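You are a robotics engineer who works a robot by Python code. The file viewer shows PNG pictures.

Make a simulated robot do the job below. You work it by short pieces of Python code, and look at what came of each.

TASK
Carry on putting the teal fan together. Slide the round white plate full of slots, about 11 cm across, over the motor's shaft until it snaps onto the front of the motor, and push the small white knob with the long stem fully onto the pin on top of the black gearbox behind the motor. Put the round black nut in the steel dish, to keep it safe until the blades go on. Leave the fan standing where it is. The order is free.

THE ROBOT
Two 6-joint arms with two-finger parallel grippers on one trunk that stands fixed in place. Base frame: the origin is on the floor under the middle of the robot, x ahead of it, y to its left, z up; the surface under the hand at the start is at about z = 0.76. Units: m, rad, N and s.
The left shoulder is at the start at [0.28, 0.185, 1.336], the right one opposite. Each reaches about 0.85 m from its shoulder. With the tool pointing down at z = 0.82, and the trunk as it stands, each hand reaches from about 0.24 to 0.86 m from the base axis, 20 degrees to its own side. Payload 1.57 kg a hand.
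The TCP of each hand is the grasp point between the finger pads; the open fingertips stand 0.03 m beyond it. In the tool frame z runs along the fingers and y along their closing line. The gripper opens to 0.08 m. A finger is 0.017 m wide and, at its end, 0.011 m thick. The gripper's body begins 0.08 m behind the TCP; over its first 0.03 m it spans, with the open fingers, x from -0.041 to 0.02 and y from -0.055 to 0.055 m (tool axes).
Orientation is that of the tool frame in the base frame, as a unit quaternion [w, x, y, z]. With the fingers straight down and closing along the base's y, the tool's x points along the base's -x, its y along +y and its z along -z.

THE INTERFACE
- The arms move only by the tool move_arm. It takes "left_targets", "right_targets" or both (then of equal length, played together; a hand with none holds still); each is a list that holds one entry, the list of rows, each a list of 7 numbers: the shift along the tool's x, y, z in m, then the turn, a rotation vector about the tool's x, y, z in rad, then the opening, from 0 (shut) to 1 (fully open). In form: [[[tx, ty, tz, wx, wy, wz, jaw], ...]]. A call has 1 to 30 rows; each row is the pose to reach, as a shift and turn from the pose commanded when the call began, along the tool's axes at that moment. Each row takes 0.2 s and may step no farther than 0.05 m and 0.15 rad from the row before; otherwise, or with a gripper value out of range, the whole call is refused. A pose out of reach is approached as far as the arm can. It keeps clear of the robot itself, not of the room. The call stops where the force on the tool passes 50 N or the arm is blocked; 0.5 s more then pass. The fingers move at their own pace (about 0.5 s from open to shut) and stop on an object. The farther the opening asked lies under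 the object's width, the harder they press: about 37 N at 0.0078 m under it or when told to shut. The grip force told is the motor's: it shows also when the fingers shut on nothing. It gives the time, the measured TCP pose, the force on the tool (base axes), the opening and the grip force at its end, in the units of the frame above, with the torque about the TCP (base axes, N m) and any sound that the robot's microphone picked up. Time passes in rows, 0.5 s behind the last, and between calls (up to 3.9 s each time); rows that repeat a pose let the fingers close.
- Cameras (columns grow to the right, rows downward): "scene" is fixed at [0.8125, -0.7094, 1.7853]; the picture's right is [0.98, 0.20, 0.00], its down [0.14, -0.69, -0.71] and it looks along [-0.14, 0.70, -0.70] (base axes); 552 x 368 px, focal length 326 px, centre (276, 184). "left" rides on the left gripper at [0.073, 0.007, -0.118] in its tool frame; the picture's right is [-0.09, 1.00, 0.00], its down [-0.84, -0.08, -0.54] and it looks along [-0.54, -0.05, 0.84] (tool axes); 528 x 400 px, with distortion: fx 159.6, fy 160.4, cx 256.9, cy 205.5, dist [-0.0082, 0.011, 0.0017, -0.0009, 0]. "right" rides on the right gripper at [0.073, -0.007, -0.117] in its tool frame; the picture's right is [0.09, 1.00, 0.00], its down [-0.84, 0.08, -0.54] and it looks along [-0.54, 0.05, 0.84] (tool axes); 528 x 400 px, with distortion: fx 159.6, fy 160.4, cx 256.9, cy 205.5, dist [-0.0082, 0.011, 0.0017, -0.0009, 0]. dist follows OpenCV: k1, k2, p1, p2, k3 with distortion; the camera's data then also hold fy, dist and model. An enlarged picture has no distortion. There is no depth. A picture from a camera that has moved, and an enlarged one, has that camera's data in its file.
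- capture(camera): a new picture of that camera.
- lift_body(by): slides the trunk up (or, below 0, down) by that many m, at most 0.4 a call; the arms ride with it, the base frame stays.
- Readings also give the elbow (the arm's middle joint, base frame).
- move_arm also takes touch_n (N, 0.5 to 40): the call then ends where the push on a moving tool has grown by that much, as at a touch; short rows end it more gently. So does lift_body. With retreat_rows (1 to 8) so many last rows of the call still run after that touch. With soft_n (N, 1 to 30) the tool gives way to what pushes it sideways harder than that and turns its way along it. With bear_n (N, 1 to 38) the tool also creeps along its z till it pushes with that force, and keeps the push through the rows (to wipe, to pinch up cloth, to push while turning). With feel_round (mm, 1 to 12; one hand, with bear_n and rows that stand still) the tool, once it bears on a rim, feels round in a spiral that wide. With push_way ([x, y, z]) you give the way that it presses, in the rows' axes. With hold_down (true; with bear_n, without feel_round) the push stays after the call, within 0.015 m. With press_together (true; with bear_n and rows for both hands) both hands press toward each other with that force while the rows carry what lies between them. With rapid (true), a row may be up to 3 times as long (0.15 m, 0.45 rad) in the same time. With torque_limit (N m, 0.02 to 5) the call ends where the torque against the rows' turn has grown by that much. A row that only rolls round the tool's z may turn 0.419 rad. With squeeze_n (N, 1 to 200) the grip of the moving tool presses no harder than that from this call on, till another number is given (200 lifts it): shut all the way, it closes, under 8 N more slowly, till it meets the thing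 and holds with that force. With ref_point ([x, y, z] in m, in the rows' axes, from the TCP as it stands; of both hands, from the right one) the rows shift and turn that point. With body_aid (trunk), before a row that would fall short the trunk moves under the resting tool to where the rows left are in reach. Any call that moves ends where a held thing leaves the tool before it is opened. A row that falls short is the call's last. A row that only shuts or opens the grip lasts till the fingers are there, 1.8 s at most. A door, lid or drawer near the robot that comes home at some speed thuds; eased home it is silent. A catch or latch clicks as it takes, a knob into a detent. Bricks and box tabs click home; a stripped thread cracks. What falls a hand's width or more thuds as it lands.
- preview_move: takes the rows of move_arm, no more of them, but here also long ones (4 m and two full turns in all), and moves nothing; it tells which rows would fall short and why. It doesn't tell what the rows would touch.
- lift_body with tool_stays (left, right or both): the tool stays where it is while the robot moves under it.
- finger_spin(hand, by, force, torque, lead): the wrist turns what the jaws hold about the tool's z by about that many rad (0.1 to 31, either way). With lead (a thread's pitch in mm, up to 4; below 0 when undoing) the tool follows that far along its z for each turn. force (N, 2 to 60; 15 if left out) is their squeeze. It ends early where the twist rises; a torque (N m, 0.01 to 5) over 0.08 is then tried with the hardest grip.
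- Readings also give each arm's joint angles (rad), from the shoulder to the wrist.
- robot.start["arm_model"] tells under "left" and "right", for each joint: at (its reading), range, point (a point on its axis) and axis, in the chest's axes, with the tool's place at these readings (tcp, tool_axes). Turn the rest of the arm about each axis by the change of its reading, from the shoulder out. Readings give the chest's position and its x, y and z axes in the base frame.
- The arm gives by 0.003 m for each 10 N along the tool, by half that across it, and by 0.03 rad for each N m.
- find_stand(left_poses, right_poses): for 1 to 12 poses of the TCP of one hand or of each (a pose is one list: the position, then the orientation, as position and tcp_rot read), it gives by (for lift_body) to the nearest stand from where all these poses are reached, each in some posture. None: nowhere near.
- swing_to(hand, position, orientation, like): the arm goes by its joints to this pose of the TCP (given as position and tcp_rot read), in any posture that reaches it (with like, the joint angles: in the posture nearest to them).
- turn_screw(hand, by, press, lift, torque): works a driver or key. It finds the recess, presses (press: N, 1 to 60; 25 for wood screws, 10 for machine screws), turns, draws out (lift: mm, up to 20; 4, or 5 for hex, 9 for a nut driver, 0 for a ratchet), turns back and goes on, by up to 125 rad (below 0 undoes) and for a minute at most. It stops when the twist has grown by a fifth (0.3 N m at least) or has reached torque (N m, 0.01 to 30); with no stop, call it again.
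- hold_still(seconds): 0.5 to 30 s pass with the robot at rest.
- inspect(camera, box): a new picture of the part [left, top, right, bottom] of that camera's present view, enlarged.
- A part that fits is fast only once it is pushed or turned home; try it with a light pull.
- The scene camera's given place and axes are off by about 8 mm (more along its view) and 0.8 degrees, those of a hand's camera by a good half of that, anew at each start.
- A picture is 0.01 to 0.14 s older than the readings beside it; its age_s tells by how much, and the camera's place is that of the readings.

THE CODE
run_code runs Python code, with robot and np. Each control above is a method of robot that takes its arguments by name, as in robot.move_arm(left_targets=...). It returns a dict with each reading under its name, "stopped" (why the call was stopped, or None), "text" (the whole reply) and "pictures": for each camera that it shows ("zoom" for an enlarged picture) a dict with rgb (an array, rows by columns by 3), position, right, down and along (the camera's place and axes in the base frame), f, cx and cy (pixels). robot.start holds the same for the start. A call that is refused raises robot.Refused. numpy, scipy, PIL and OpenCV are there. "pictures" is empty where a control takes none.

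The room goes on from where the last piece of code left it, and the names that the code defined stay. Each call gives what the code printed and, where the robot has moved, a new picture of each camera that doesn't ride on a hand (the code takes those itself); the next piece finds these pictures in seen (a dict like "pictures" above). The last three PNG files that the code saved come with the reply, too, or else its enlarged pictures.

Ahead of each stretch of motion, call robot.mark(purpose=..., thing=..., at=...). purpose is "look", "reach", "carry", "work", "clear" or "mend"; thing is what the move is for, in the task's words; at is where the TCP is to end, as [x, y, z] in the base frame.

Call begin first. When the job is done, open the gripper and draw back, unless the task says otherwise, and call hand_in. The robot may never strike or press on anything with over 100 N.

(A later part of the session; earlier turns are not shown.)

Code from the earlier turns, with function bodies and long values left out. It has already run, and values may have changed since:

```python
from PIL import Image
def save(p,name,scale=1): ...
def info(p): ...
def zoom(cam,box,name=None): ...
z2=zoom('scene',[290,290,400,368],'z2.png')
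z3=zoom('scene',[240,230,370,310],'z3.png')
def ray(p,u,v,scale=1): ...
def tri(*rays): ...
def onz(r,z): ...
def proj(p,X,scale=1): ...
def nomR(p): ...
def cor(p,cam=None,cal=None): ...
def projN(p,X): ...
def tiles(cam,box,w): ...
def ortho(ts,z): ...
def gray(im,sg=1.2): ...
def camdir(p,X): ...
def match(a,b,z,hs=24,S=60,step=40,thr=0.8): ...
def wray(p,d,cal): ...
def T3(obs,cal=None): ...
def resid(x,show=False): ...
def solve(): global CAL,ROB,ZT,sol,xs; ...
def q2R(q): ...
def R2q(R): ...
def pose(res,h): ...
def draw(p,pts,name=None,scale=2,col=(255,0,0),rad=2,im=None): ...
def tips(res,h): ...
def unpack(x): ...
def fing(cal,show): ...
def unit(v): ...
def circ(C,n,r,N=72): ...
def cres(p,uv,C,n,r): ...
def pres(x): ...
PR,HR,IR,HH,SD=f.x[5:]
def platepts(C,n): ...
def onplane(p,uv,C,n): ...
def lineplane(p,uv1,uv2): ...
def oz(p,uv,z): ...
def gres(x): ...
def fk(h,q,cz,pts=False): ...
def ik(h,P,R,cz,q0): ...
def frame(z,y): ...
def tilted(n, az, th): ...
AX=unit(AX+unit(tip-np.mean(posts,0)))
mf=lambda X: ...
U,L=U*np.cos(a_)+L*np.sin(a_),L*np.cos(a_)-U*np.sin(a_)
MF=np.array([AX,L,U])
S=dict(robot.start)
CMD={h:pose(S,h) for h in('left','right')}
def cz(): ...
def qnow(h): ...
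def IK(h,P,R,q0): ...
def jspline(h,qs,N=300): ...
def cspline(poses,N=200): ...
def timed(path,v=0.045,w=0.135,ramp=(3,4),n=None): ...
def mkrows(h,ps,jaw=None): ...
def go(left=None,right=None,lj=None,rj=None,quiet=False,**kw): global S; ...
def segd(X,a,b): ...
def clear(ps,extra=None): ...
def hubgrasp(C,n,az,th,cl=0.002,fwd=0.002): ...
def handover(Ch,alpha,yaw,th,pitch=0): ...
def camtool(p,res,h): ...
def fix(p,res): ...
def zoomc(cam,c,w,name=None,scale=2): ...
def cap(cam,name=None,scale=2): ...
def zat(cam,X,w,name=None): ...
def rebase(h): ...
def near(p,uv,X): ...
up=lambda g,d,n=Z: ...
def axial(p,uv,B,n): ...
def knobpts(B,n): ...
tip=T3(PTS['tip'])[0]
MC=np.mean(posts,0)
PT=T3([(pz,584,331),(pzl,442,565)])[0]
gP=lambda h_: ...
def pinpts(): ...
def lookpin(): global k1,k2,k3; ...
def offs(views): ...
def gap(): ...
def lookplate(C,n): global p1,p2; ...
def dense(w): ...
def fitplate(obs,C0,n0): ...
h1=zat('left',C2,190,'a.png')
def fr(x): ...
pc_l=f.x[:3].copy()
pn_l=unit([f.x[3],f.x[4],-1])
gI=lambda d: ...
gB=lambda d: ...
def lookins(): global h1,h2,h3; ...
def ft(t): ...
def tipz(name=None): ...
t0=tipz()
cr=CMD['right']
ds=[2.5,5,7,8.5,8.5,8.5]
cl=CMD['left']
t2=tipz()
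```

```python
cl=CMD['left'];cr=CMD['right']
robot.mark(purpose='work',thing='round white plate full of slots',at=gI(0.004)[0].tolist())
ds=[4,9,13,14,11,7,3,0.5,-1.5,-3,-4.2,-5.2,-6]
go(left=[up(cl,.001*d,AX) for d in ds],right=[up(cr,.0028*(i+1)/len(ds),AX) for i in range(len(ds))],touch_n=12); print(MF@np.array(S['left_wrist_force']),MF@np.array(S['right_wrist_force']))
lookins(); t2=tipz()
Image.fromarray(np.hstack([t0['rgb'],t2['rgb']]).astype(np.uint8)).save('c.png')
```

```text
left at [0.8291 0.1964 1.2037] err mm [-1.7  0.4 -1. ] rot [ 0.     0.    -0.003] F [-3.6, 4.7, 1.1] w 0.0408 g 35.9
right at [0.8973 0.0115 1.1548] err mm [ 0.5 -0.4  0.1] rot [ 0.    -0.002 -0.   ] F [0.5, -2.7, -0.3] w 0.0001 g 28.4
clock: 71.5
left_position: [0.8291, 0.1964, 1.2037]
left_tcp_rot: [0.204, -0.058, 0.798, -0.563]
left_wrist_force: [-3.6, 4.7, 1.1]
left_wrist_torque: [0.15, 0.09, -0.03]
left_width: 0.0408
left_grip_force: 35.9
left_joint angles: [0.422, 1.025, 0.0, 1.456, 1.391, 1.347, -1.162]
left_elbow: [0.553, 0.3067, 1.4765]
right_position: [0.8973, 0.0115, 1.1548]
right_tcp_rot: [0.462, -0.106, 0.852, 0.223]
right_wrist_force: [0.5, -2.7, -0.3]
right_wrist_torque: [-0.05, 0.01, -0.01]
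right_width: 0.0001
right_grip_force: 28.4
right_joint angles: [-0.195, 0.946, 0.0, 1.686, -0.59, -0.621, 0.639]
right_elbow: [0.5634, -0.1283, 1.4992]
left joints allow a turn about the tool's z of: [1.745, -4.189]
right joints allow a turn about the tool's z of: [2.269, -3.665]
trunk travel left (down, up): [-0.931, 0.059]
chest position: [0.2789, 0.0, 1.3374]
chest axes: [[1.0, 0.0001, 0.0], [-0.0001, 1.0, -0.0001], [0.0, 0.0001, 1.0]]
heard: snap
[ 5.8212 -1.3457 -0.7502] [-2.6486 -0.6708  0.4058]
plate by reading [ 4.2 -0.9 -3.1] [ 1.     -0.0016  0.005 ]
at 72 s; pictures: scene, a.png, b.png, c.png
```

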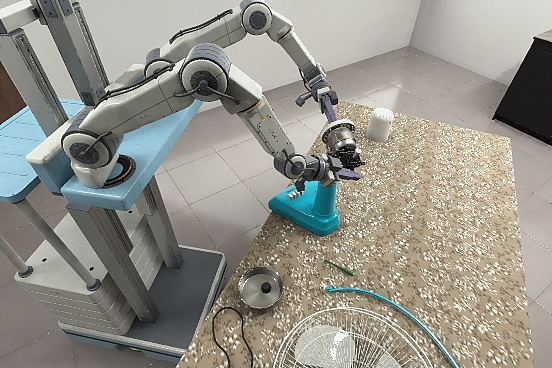

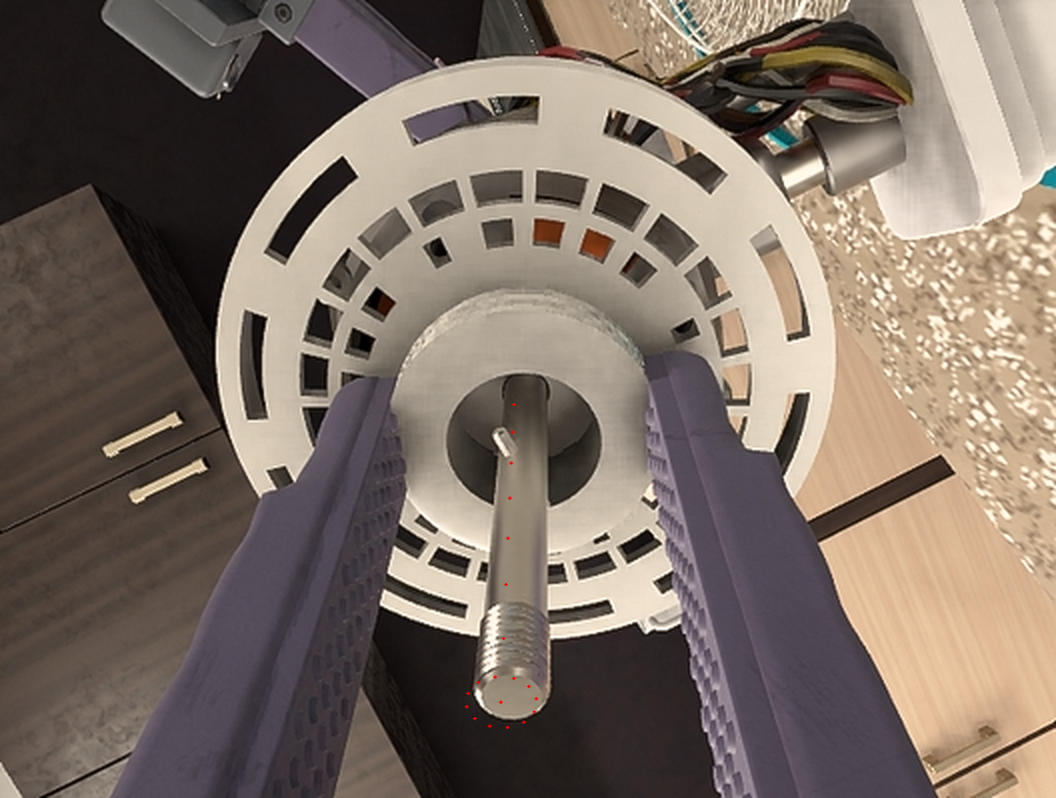

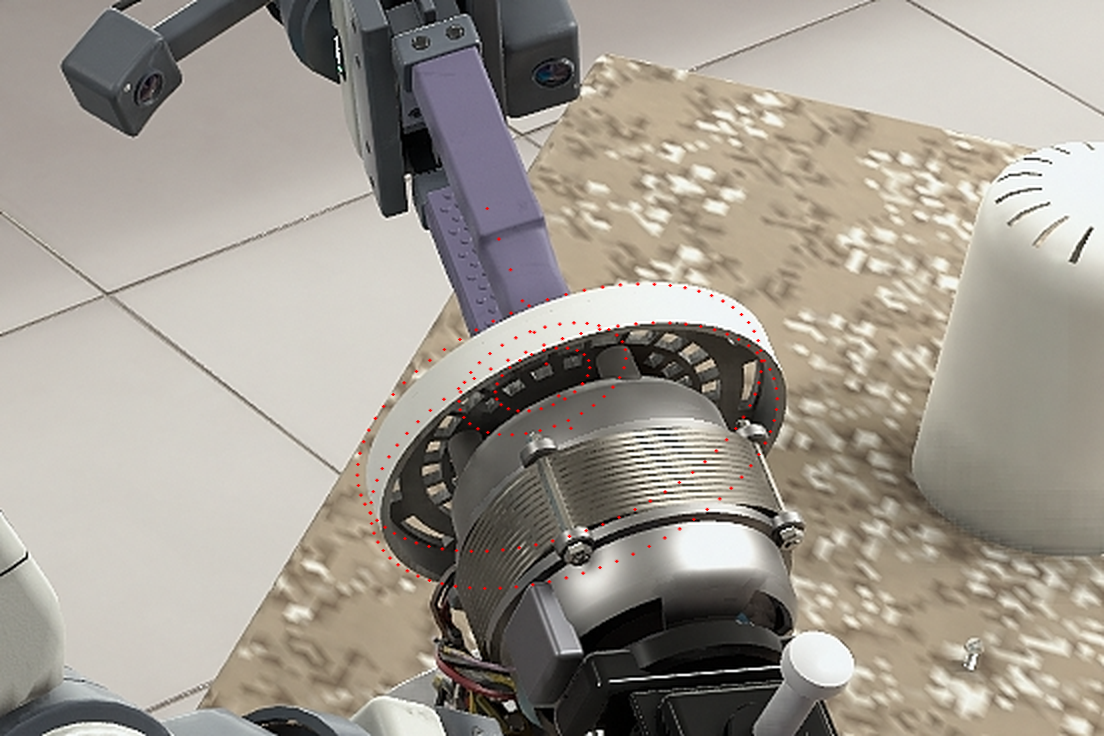

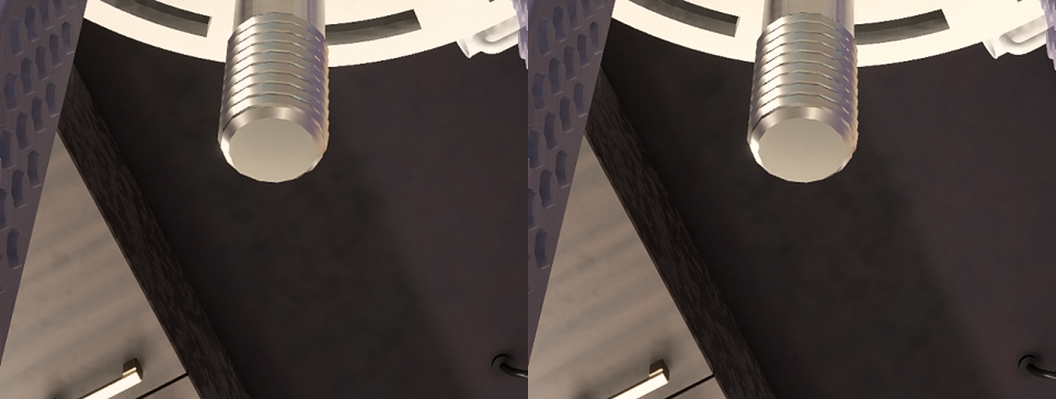

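```python
PL,RL=pose(S,'left'); C=PL+RL@pc_l; n=RL@pn_l
for dep in(0,.016,.017,.018,.019,.02):
    u,v,_=projN(cor(h1),circ(C+(HH-dep)*n,n,IR,200)); print(dep,round(v.max()*2+.5,1))
print('tip over plate face',axial(h1,(511,693),C,n),'tip over posts',np.linalg.norm(tip-MC))
zat('scene',MC+U*.025-L*.012,36,'a.png'); zoomc('left',(258,178),70,'b.png'); zat('right',MC,90,'c.png');
```

```text
0 507.8
0.016 462.5
0.017 459.9
0.018 457.3
0.019 454.7
0.02 452.2
tip over plate face (73.6, 0.7) tip over posts 0.07744664996273574
at 72 s; pictures: a.png, b.png, c.png
```

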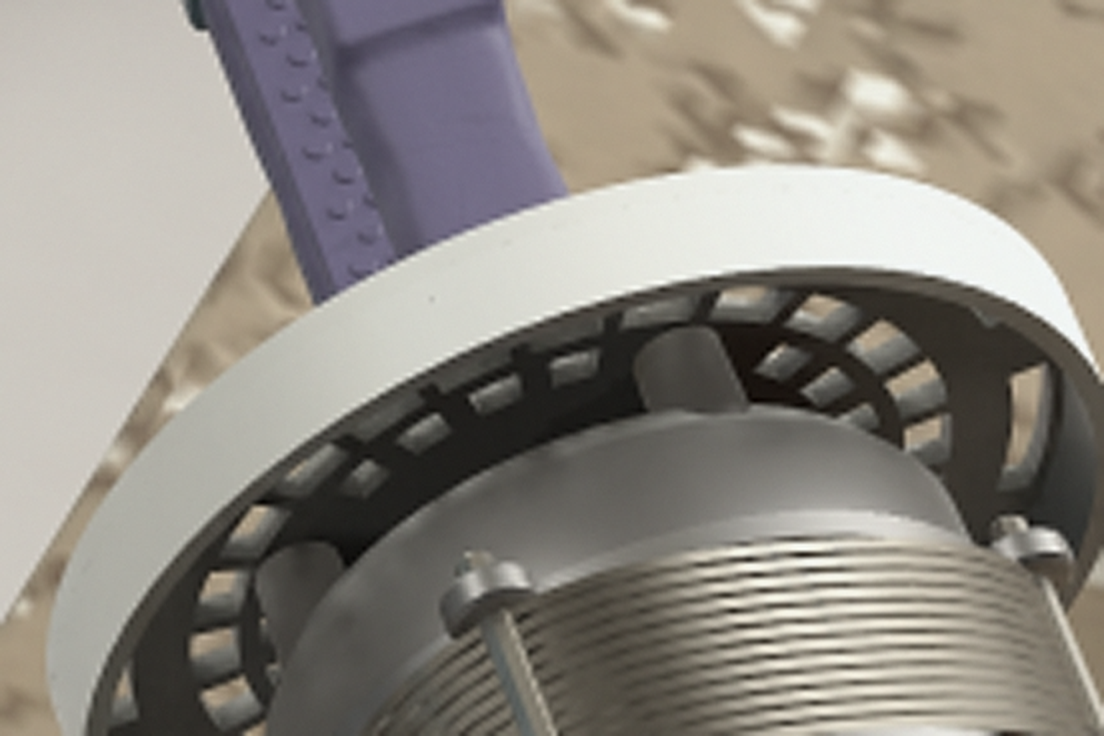

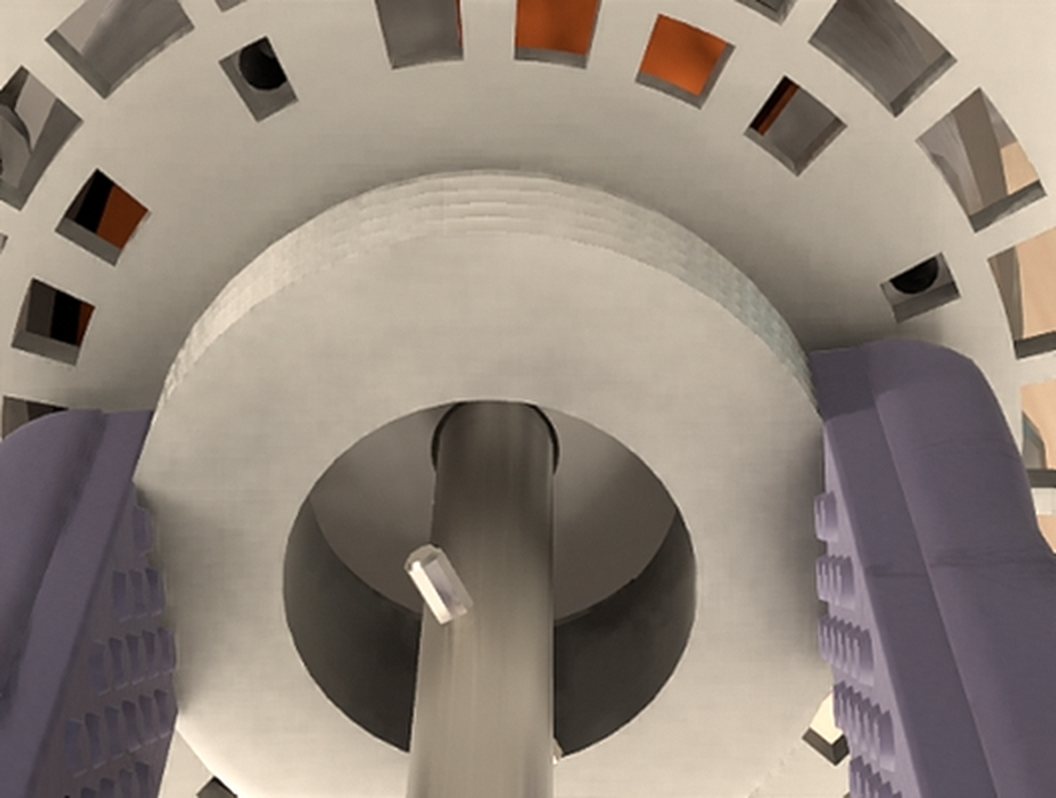

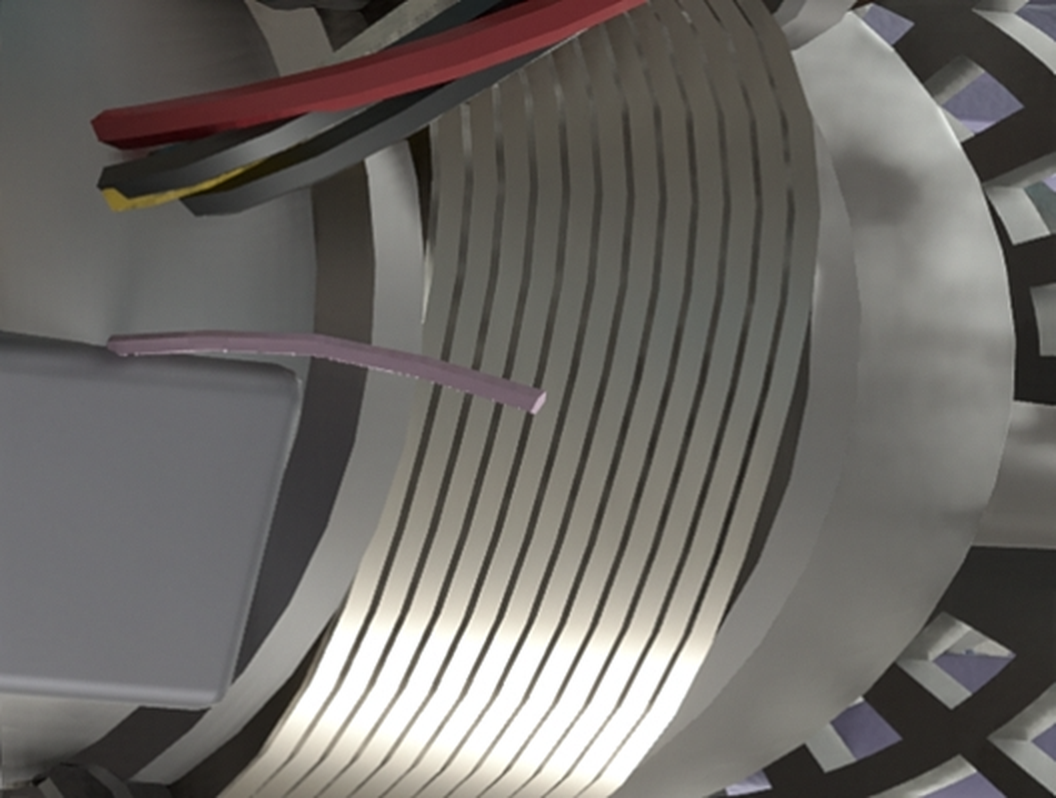

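```python
cl=CMD['left'];cr=CMD['right']
ds=[2,3.6,3.6,3.6,3.6]
go(left=[(cl[0]+AX*.001*d-L*.0001,cl[1]) for d in ds],right=[up(cr,-.0006*d,AX) for d in ds],quiet=True); print(S.get('heard'),S['stopped'],MF@np.array(S.get('left_mean force',[0,0,0])),MF@np.array(S['left_wrist_force']),MF@np.array(S['right_wrist_force']))
t2=tipz(); Image.fromarray(np.hstack([t0['rgb'],t2['rgb']]).astype(np.uint8)).save('c.png')
```

```text
left at [0.8288 0.1965 1.2038] err mm [-0.6 -2.6 -1.9] rot [ 0.001  0.001 -0.003] F [1.6, 1.5, -1.6] w 0.0408 g 35.6
right at [0.8991 0.0091 1.1552] err mm [ 1.5 -0.9  1.1] rot [ 0.001 -0.001 -0.002] F [1.1, -0.5, 0.3] w 0.0001 g 29.4
None None [ 0.5252  2.0863 -2.032 ] [ 0.2463  2.2502 -1.4986] [-0.7743  0.7417  0.6328]
at 73 s; pictures: scene, c.png
```

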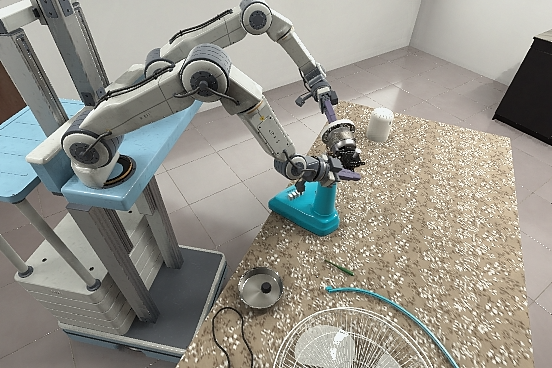

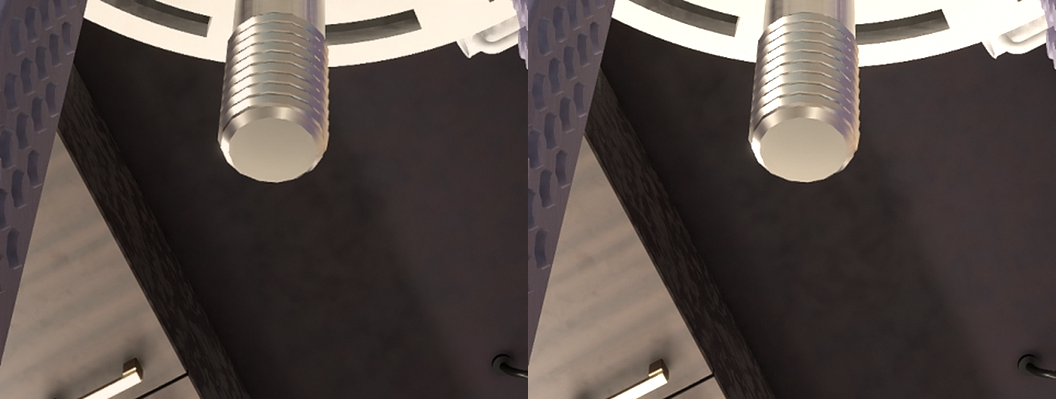

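```python
cl=CMD['left']
go(left=[(cl[0]+AX*.0008+L*.0003-U*.0003,cl[1])]*3,quiet=True); print(S.get('heard'),S['stopped'],MF@np.array(S.get('left_mean force',[0,0,0])),MF@np.array(S['left_wrist_force']))
t2=tipz(); Image.fromarray(np.hstack([t0['rgb'],t2['rgb']]).astype(np.uint8)).save('c.png')
cl=CMD['left'];cr=CMD['right']
pl_=[cl]*2+timed(cspline([cl,up(cl,.09,AX),(cl[0]+AX*.125-L*.02,cl[1])]),v=.03)
pr=timed(cspline([cr,up(cr,-.04,AX),(cr[0]-AX*.09-L*.09+U*.03,cr[1])]),n=len(pl_))
lj=[.66,.85]+[1.]*(len(pl_)-2); rj=np.clip(np.linspace(-.8,1.2,len(pr)),0,1)
print([(mf(b[0]).tolist(),round(j,2)) for b,j in zip(pr,rj)]); print([mf(a[0]).tolist() for a in pl_])
print(robot.preview_move(left_targets=[mkrows('left',pl_,lj)],right_targets=[mkrows('right',pr,rj)])['text'])
```

```text
left at [0.8289 0.1966 1.2037] err mm [-0.4 -3.4 -2. ] rot [ 0.001  0.001 -0.003] F [0.1, -2.2, -2.1] w 0.0408 g 36.6
None None [-1.8181  0.2152 -2.4327] [-2.5722 -0.6214 -1.5026]
[([-173.6, -13.8, 5.2], np.float64(0.0)), ([-184.6, -16.8, 6.2], np.float64(0.0)), ([-200.1, -26.0, 9.2], np.float64(0.0)), ([-214.6, -39.3, 13.7], np.float64(0.0)), ([-227.3, -54.3, 18.7], np.float64(0.09)), ([-238.7, -70.2, 24.0], np.float64(0.31)), ([-247.9, -84.6, 28.8], np.float64(0.53)), ([-254.1, -95.0, 32.2], np.float64(0.76)), ([-257.7, -101.4, 34.4], np.float64(0.98)), ([-258.9, -103.5, 35.1], np.float64(1.0))]
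[[38.9, 0.6, -1.7], [38.9, 0.6, -1.7], [45.2, 0.6, -1.7], [60.6, 0.3, -1.7], [85.0, -1.0, -1.7], [112.1, -3.9, -1.7], [135.4, -8.5, -1.7], [151.6, -13.6, -1.7], [160.9, -17.8, -1.7], [163.9, -19.4, -1.7]]
every row is in reach
at 73 s; pictures: scene, c.png
```

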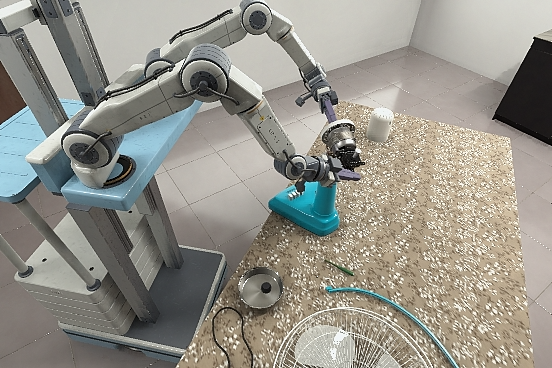

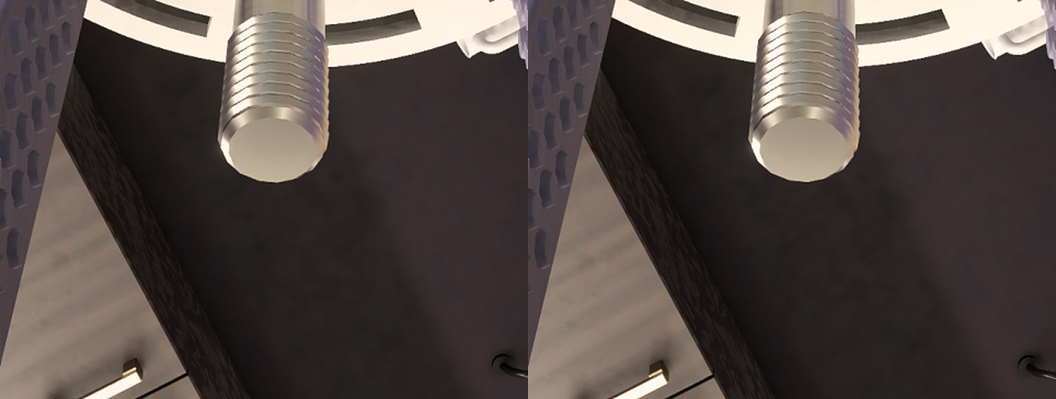

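```python
robot.mark(purpose='clear',thing='round white plate full of slots',at=pl_[-1][0].tolist())
c1=up(cl,-.0008,AX)
go(left=[c1,c1],lj=[0,.8],quiet=True); print(S.get('heard'),S['stopped'])
if S['left_width']>0.052 and S.get('heard') is None:
    pl_=timed(cspline([c1,up(cl,.09,AX),(cl[0]+AX*.125-L*.02,cl[1])]),v=.03)
    pr=timed(cspline([cr,up(cr,-.04,AX),(cr[0]-AX*.09-L*.09+U*.03,cr[1])]),n=len(pl_))
    go(left=pl_,right=pr,lj=1.0,rj=np.clip(np.linspace(-.8,1.2,len(pr)),0,1))
e1=zoomc('scene',(343,143),92,'a.png'); e2=zat('right',PT,70,'b.png'); e3=zat('left',MC,130,'c.png')
```

```text
left at [0.8296 0.1969 1.2045] err mm [ 0.  -2.4 -0.9] rot [-0.007 -0.001 -0.001] F [-0.5, 0.5, 0.5] w 0.0637 g 0.1
None None
left at [0.7638 0.2989 1.2426] err mm [ 0.4 -2.4 -1. ] rot [-0.007 -0.001 -0.001] F [0.3, -0.2, 0.3] w 0.0798 g 0.0
right at [ 0.8586 -0.1114  1.167 ] err mm [0.8 2.5 0.3] rot [ 0.003 -0.004  0.   ] F [-0.2, 0.0, -0.2] w 0.08 g 0.1
clock: 76.1
left_position: [0.7638, 0.2989, 1.2426]
left_tcp_rot: [0.205, -0.059, 0.796, -0.566]
left_wrist_force: [0.3, -0.2, 0.3]
left_wrist_torque: [0.01, 0.0, 0.05]
left_width: 0.0798
left_grip_force: 0.0
left_joint angles: [0.667, 0.935, 0.0, 1.494, 1.206, 1.515, -1.155]
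left_elbow: [0.5048, 0.3627, 1.4994]
right_position: [0.8586, -0.1114, 1.167]
right_tcp_rot: [0.463, -0.106, 0.851, 0.224]
right_wrist_force: [-0.2, 0.0, -0.2]
right_wrist_torque: [-0.02, 0.0, 0.0]
right_width: 0.08
right_grip_force: 0.1
right_joint angles: [0.086, 0.84, 0.0, 1.906, -0.862, -0.789, 0.665]
right_elbow: [0.5462, -0.2078, 1.5299]
left joints allow a turn about the tool's z of: [1.745, -4.014]
right joints allow a turn about the tool's z of: [2.269, -3.665]
trunk travel left (down, up): [-0.931, 0.059]
chest position: [0.279, -0.0002, 1.3374]
chest axes: [[1.0, 0.0, -0.0001], [0.0, 1.0, 0.0], [0.0001, 0.0, 1.0]]
at 76 s; pictures: scene, a.png, b.png, c.png
```

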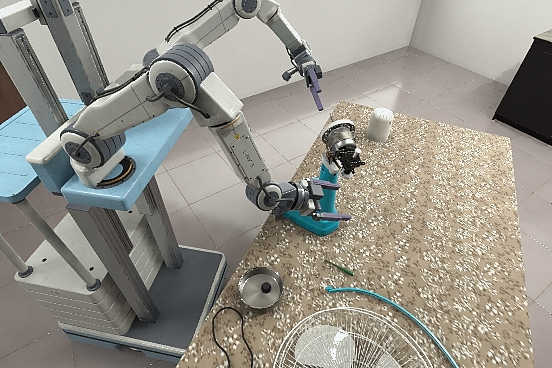

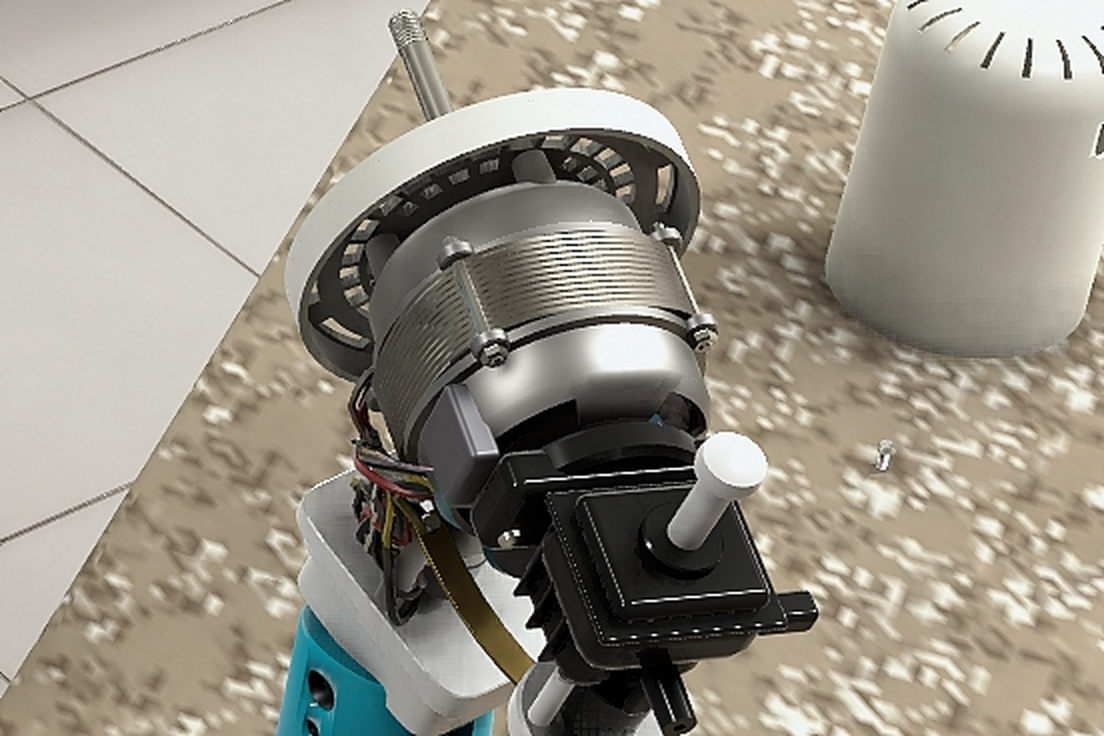

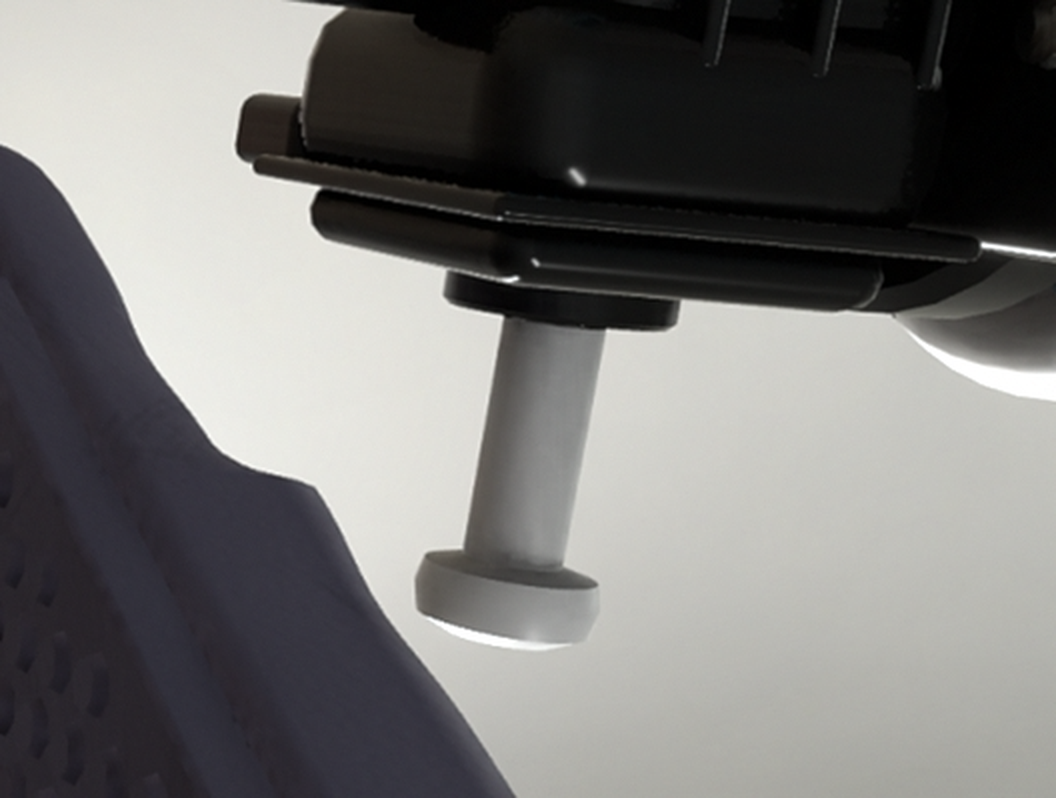

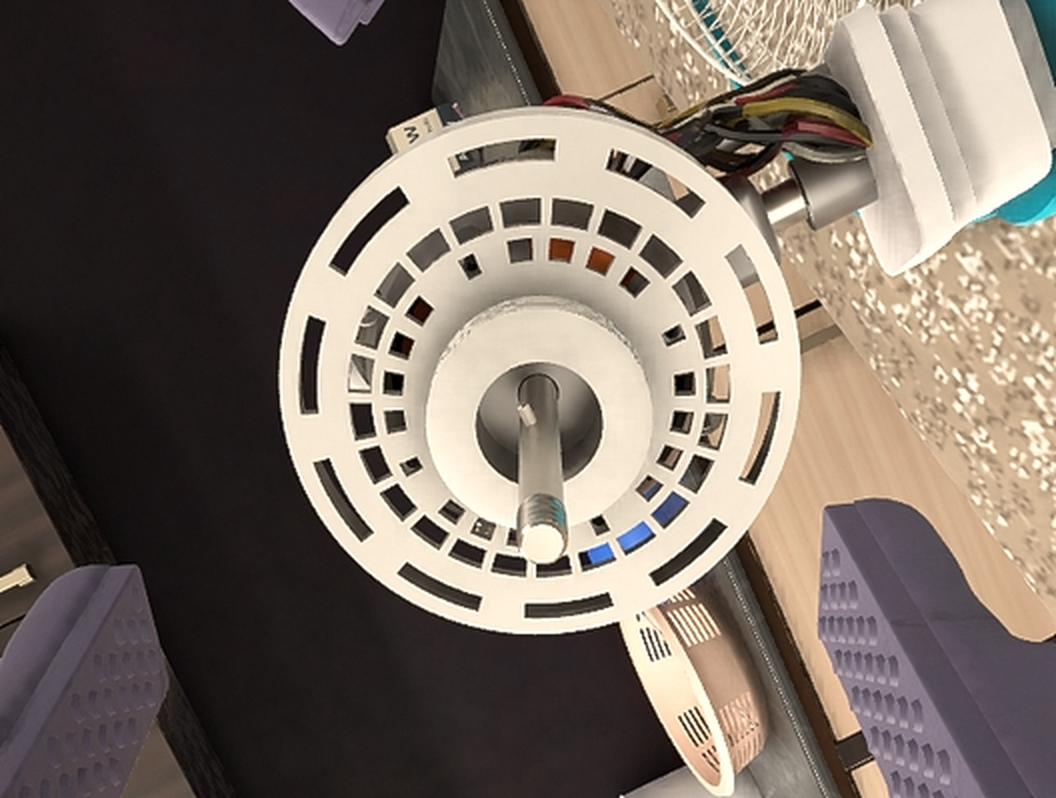

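```python
z4=zoom('scene',[240,230,370,310]); Image.fromarray(np.hstack([z3['rgb'],z4['rgb']]).astype(np.uint8)).save('a.png')
z5=zoom('scene',[290,290,400,368]); Image.fromarray(np.hstack([z2['rgb'],z5['rgb']]).astype(np.uint8)).save('b.png')
```

```text
at 76 s; pictures: a.png, b.png
```

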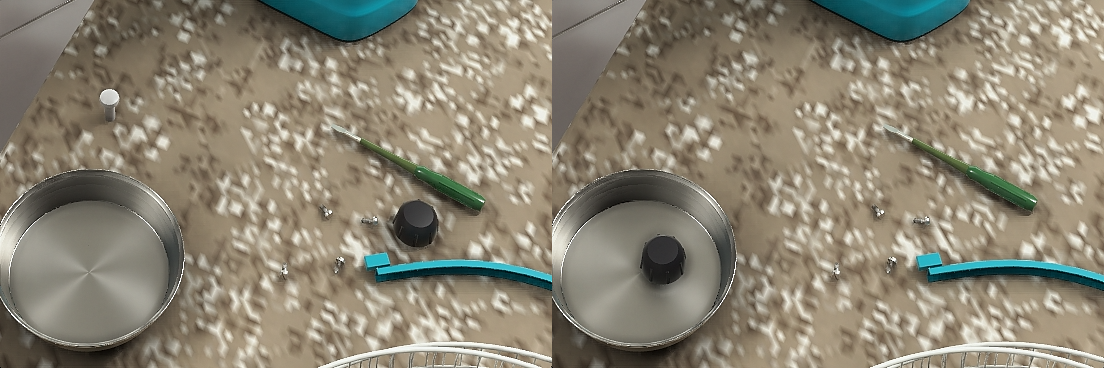

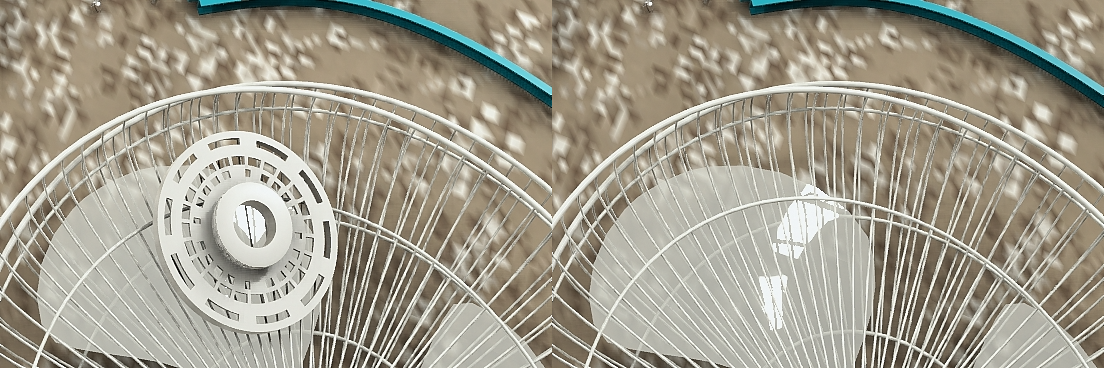

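Request:
hand_in()

```text
Handed in.
```

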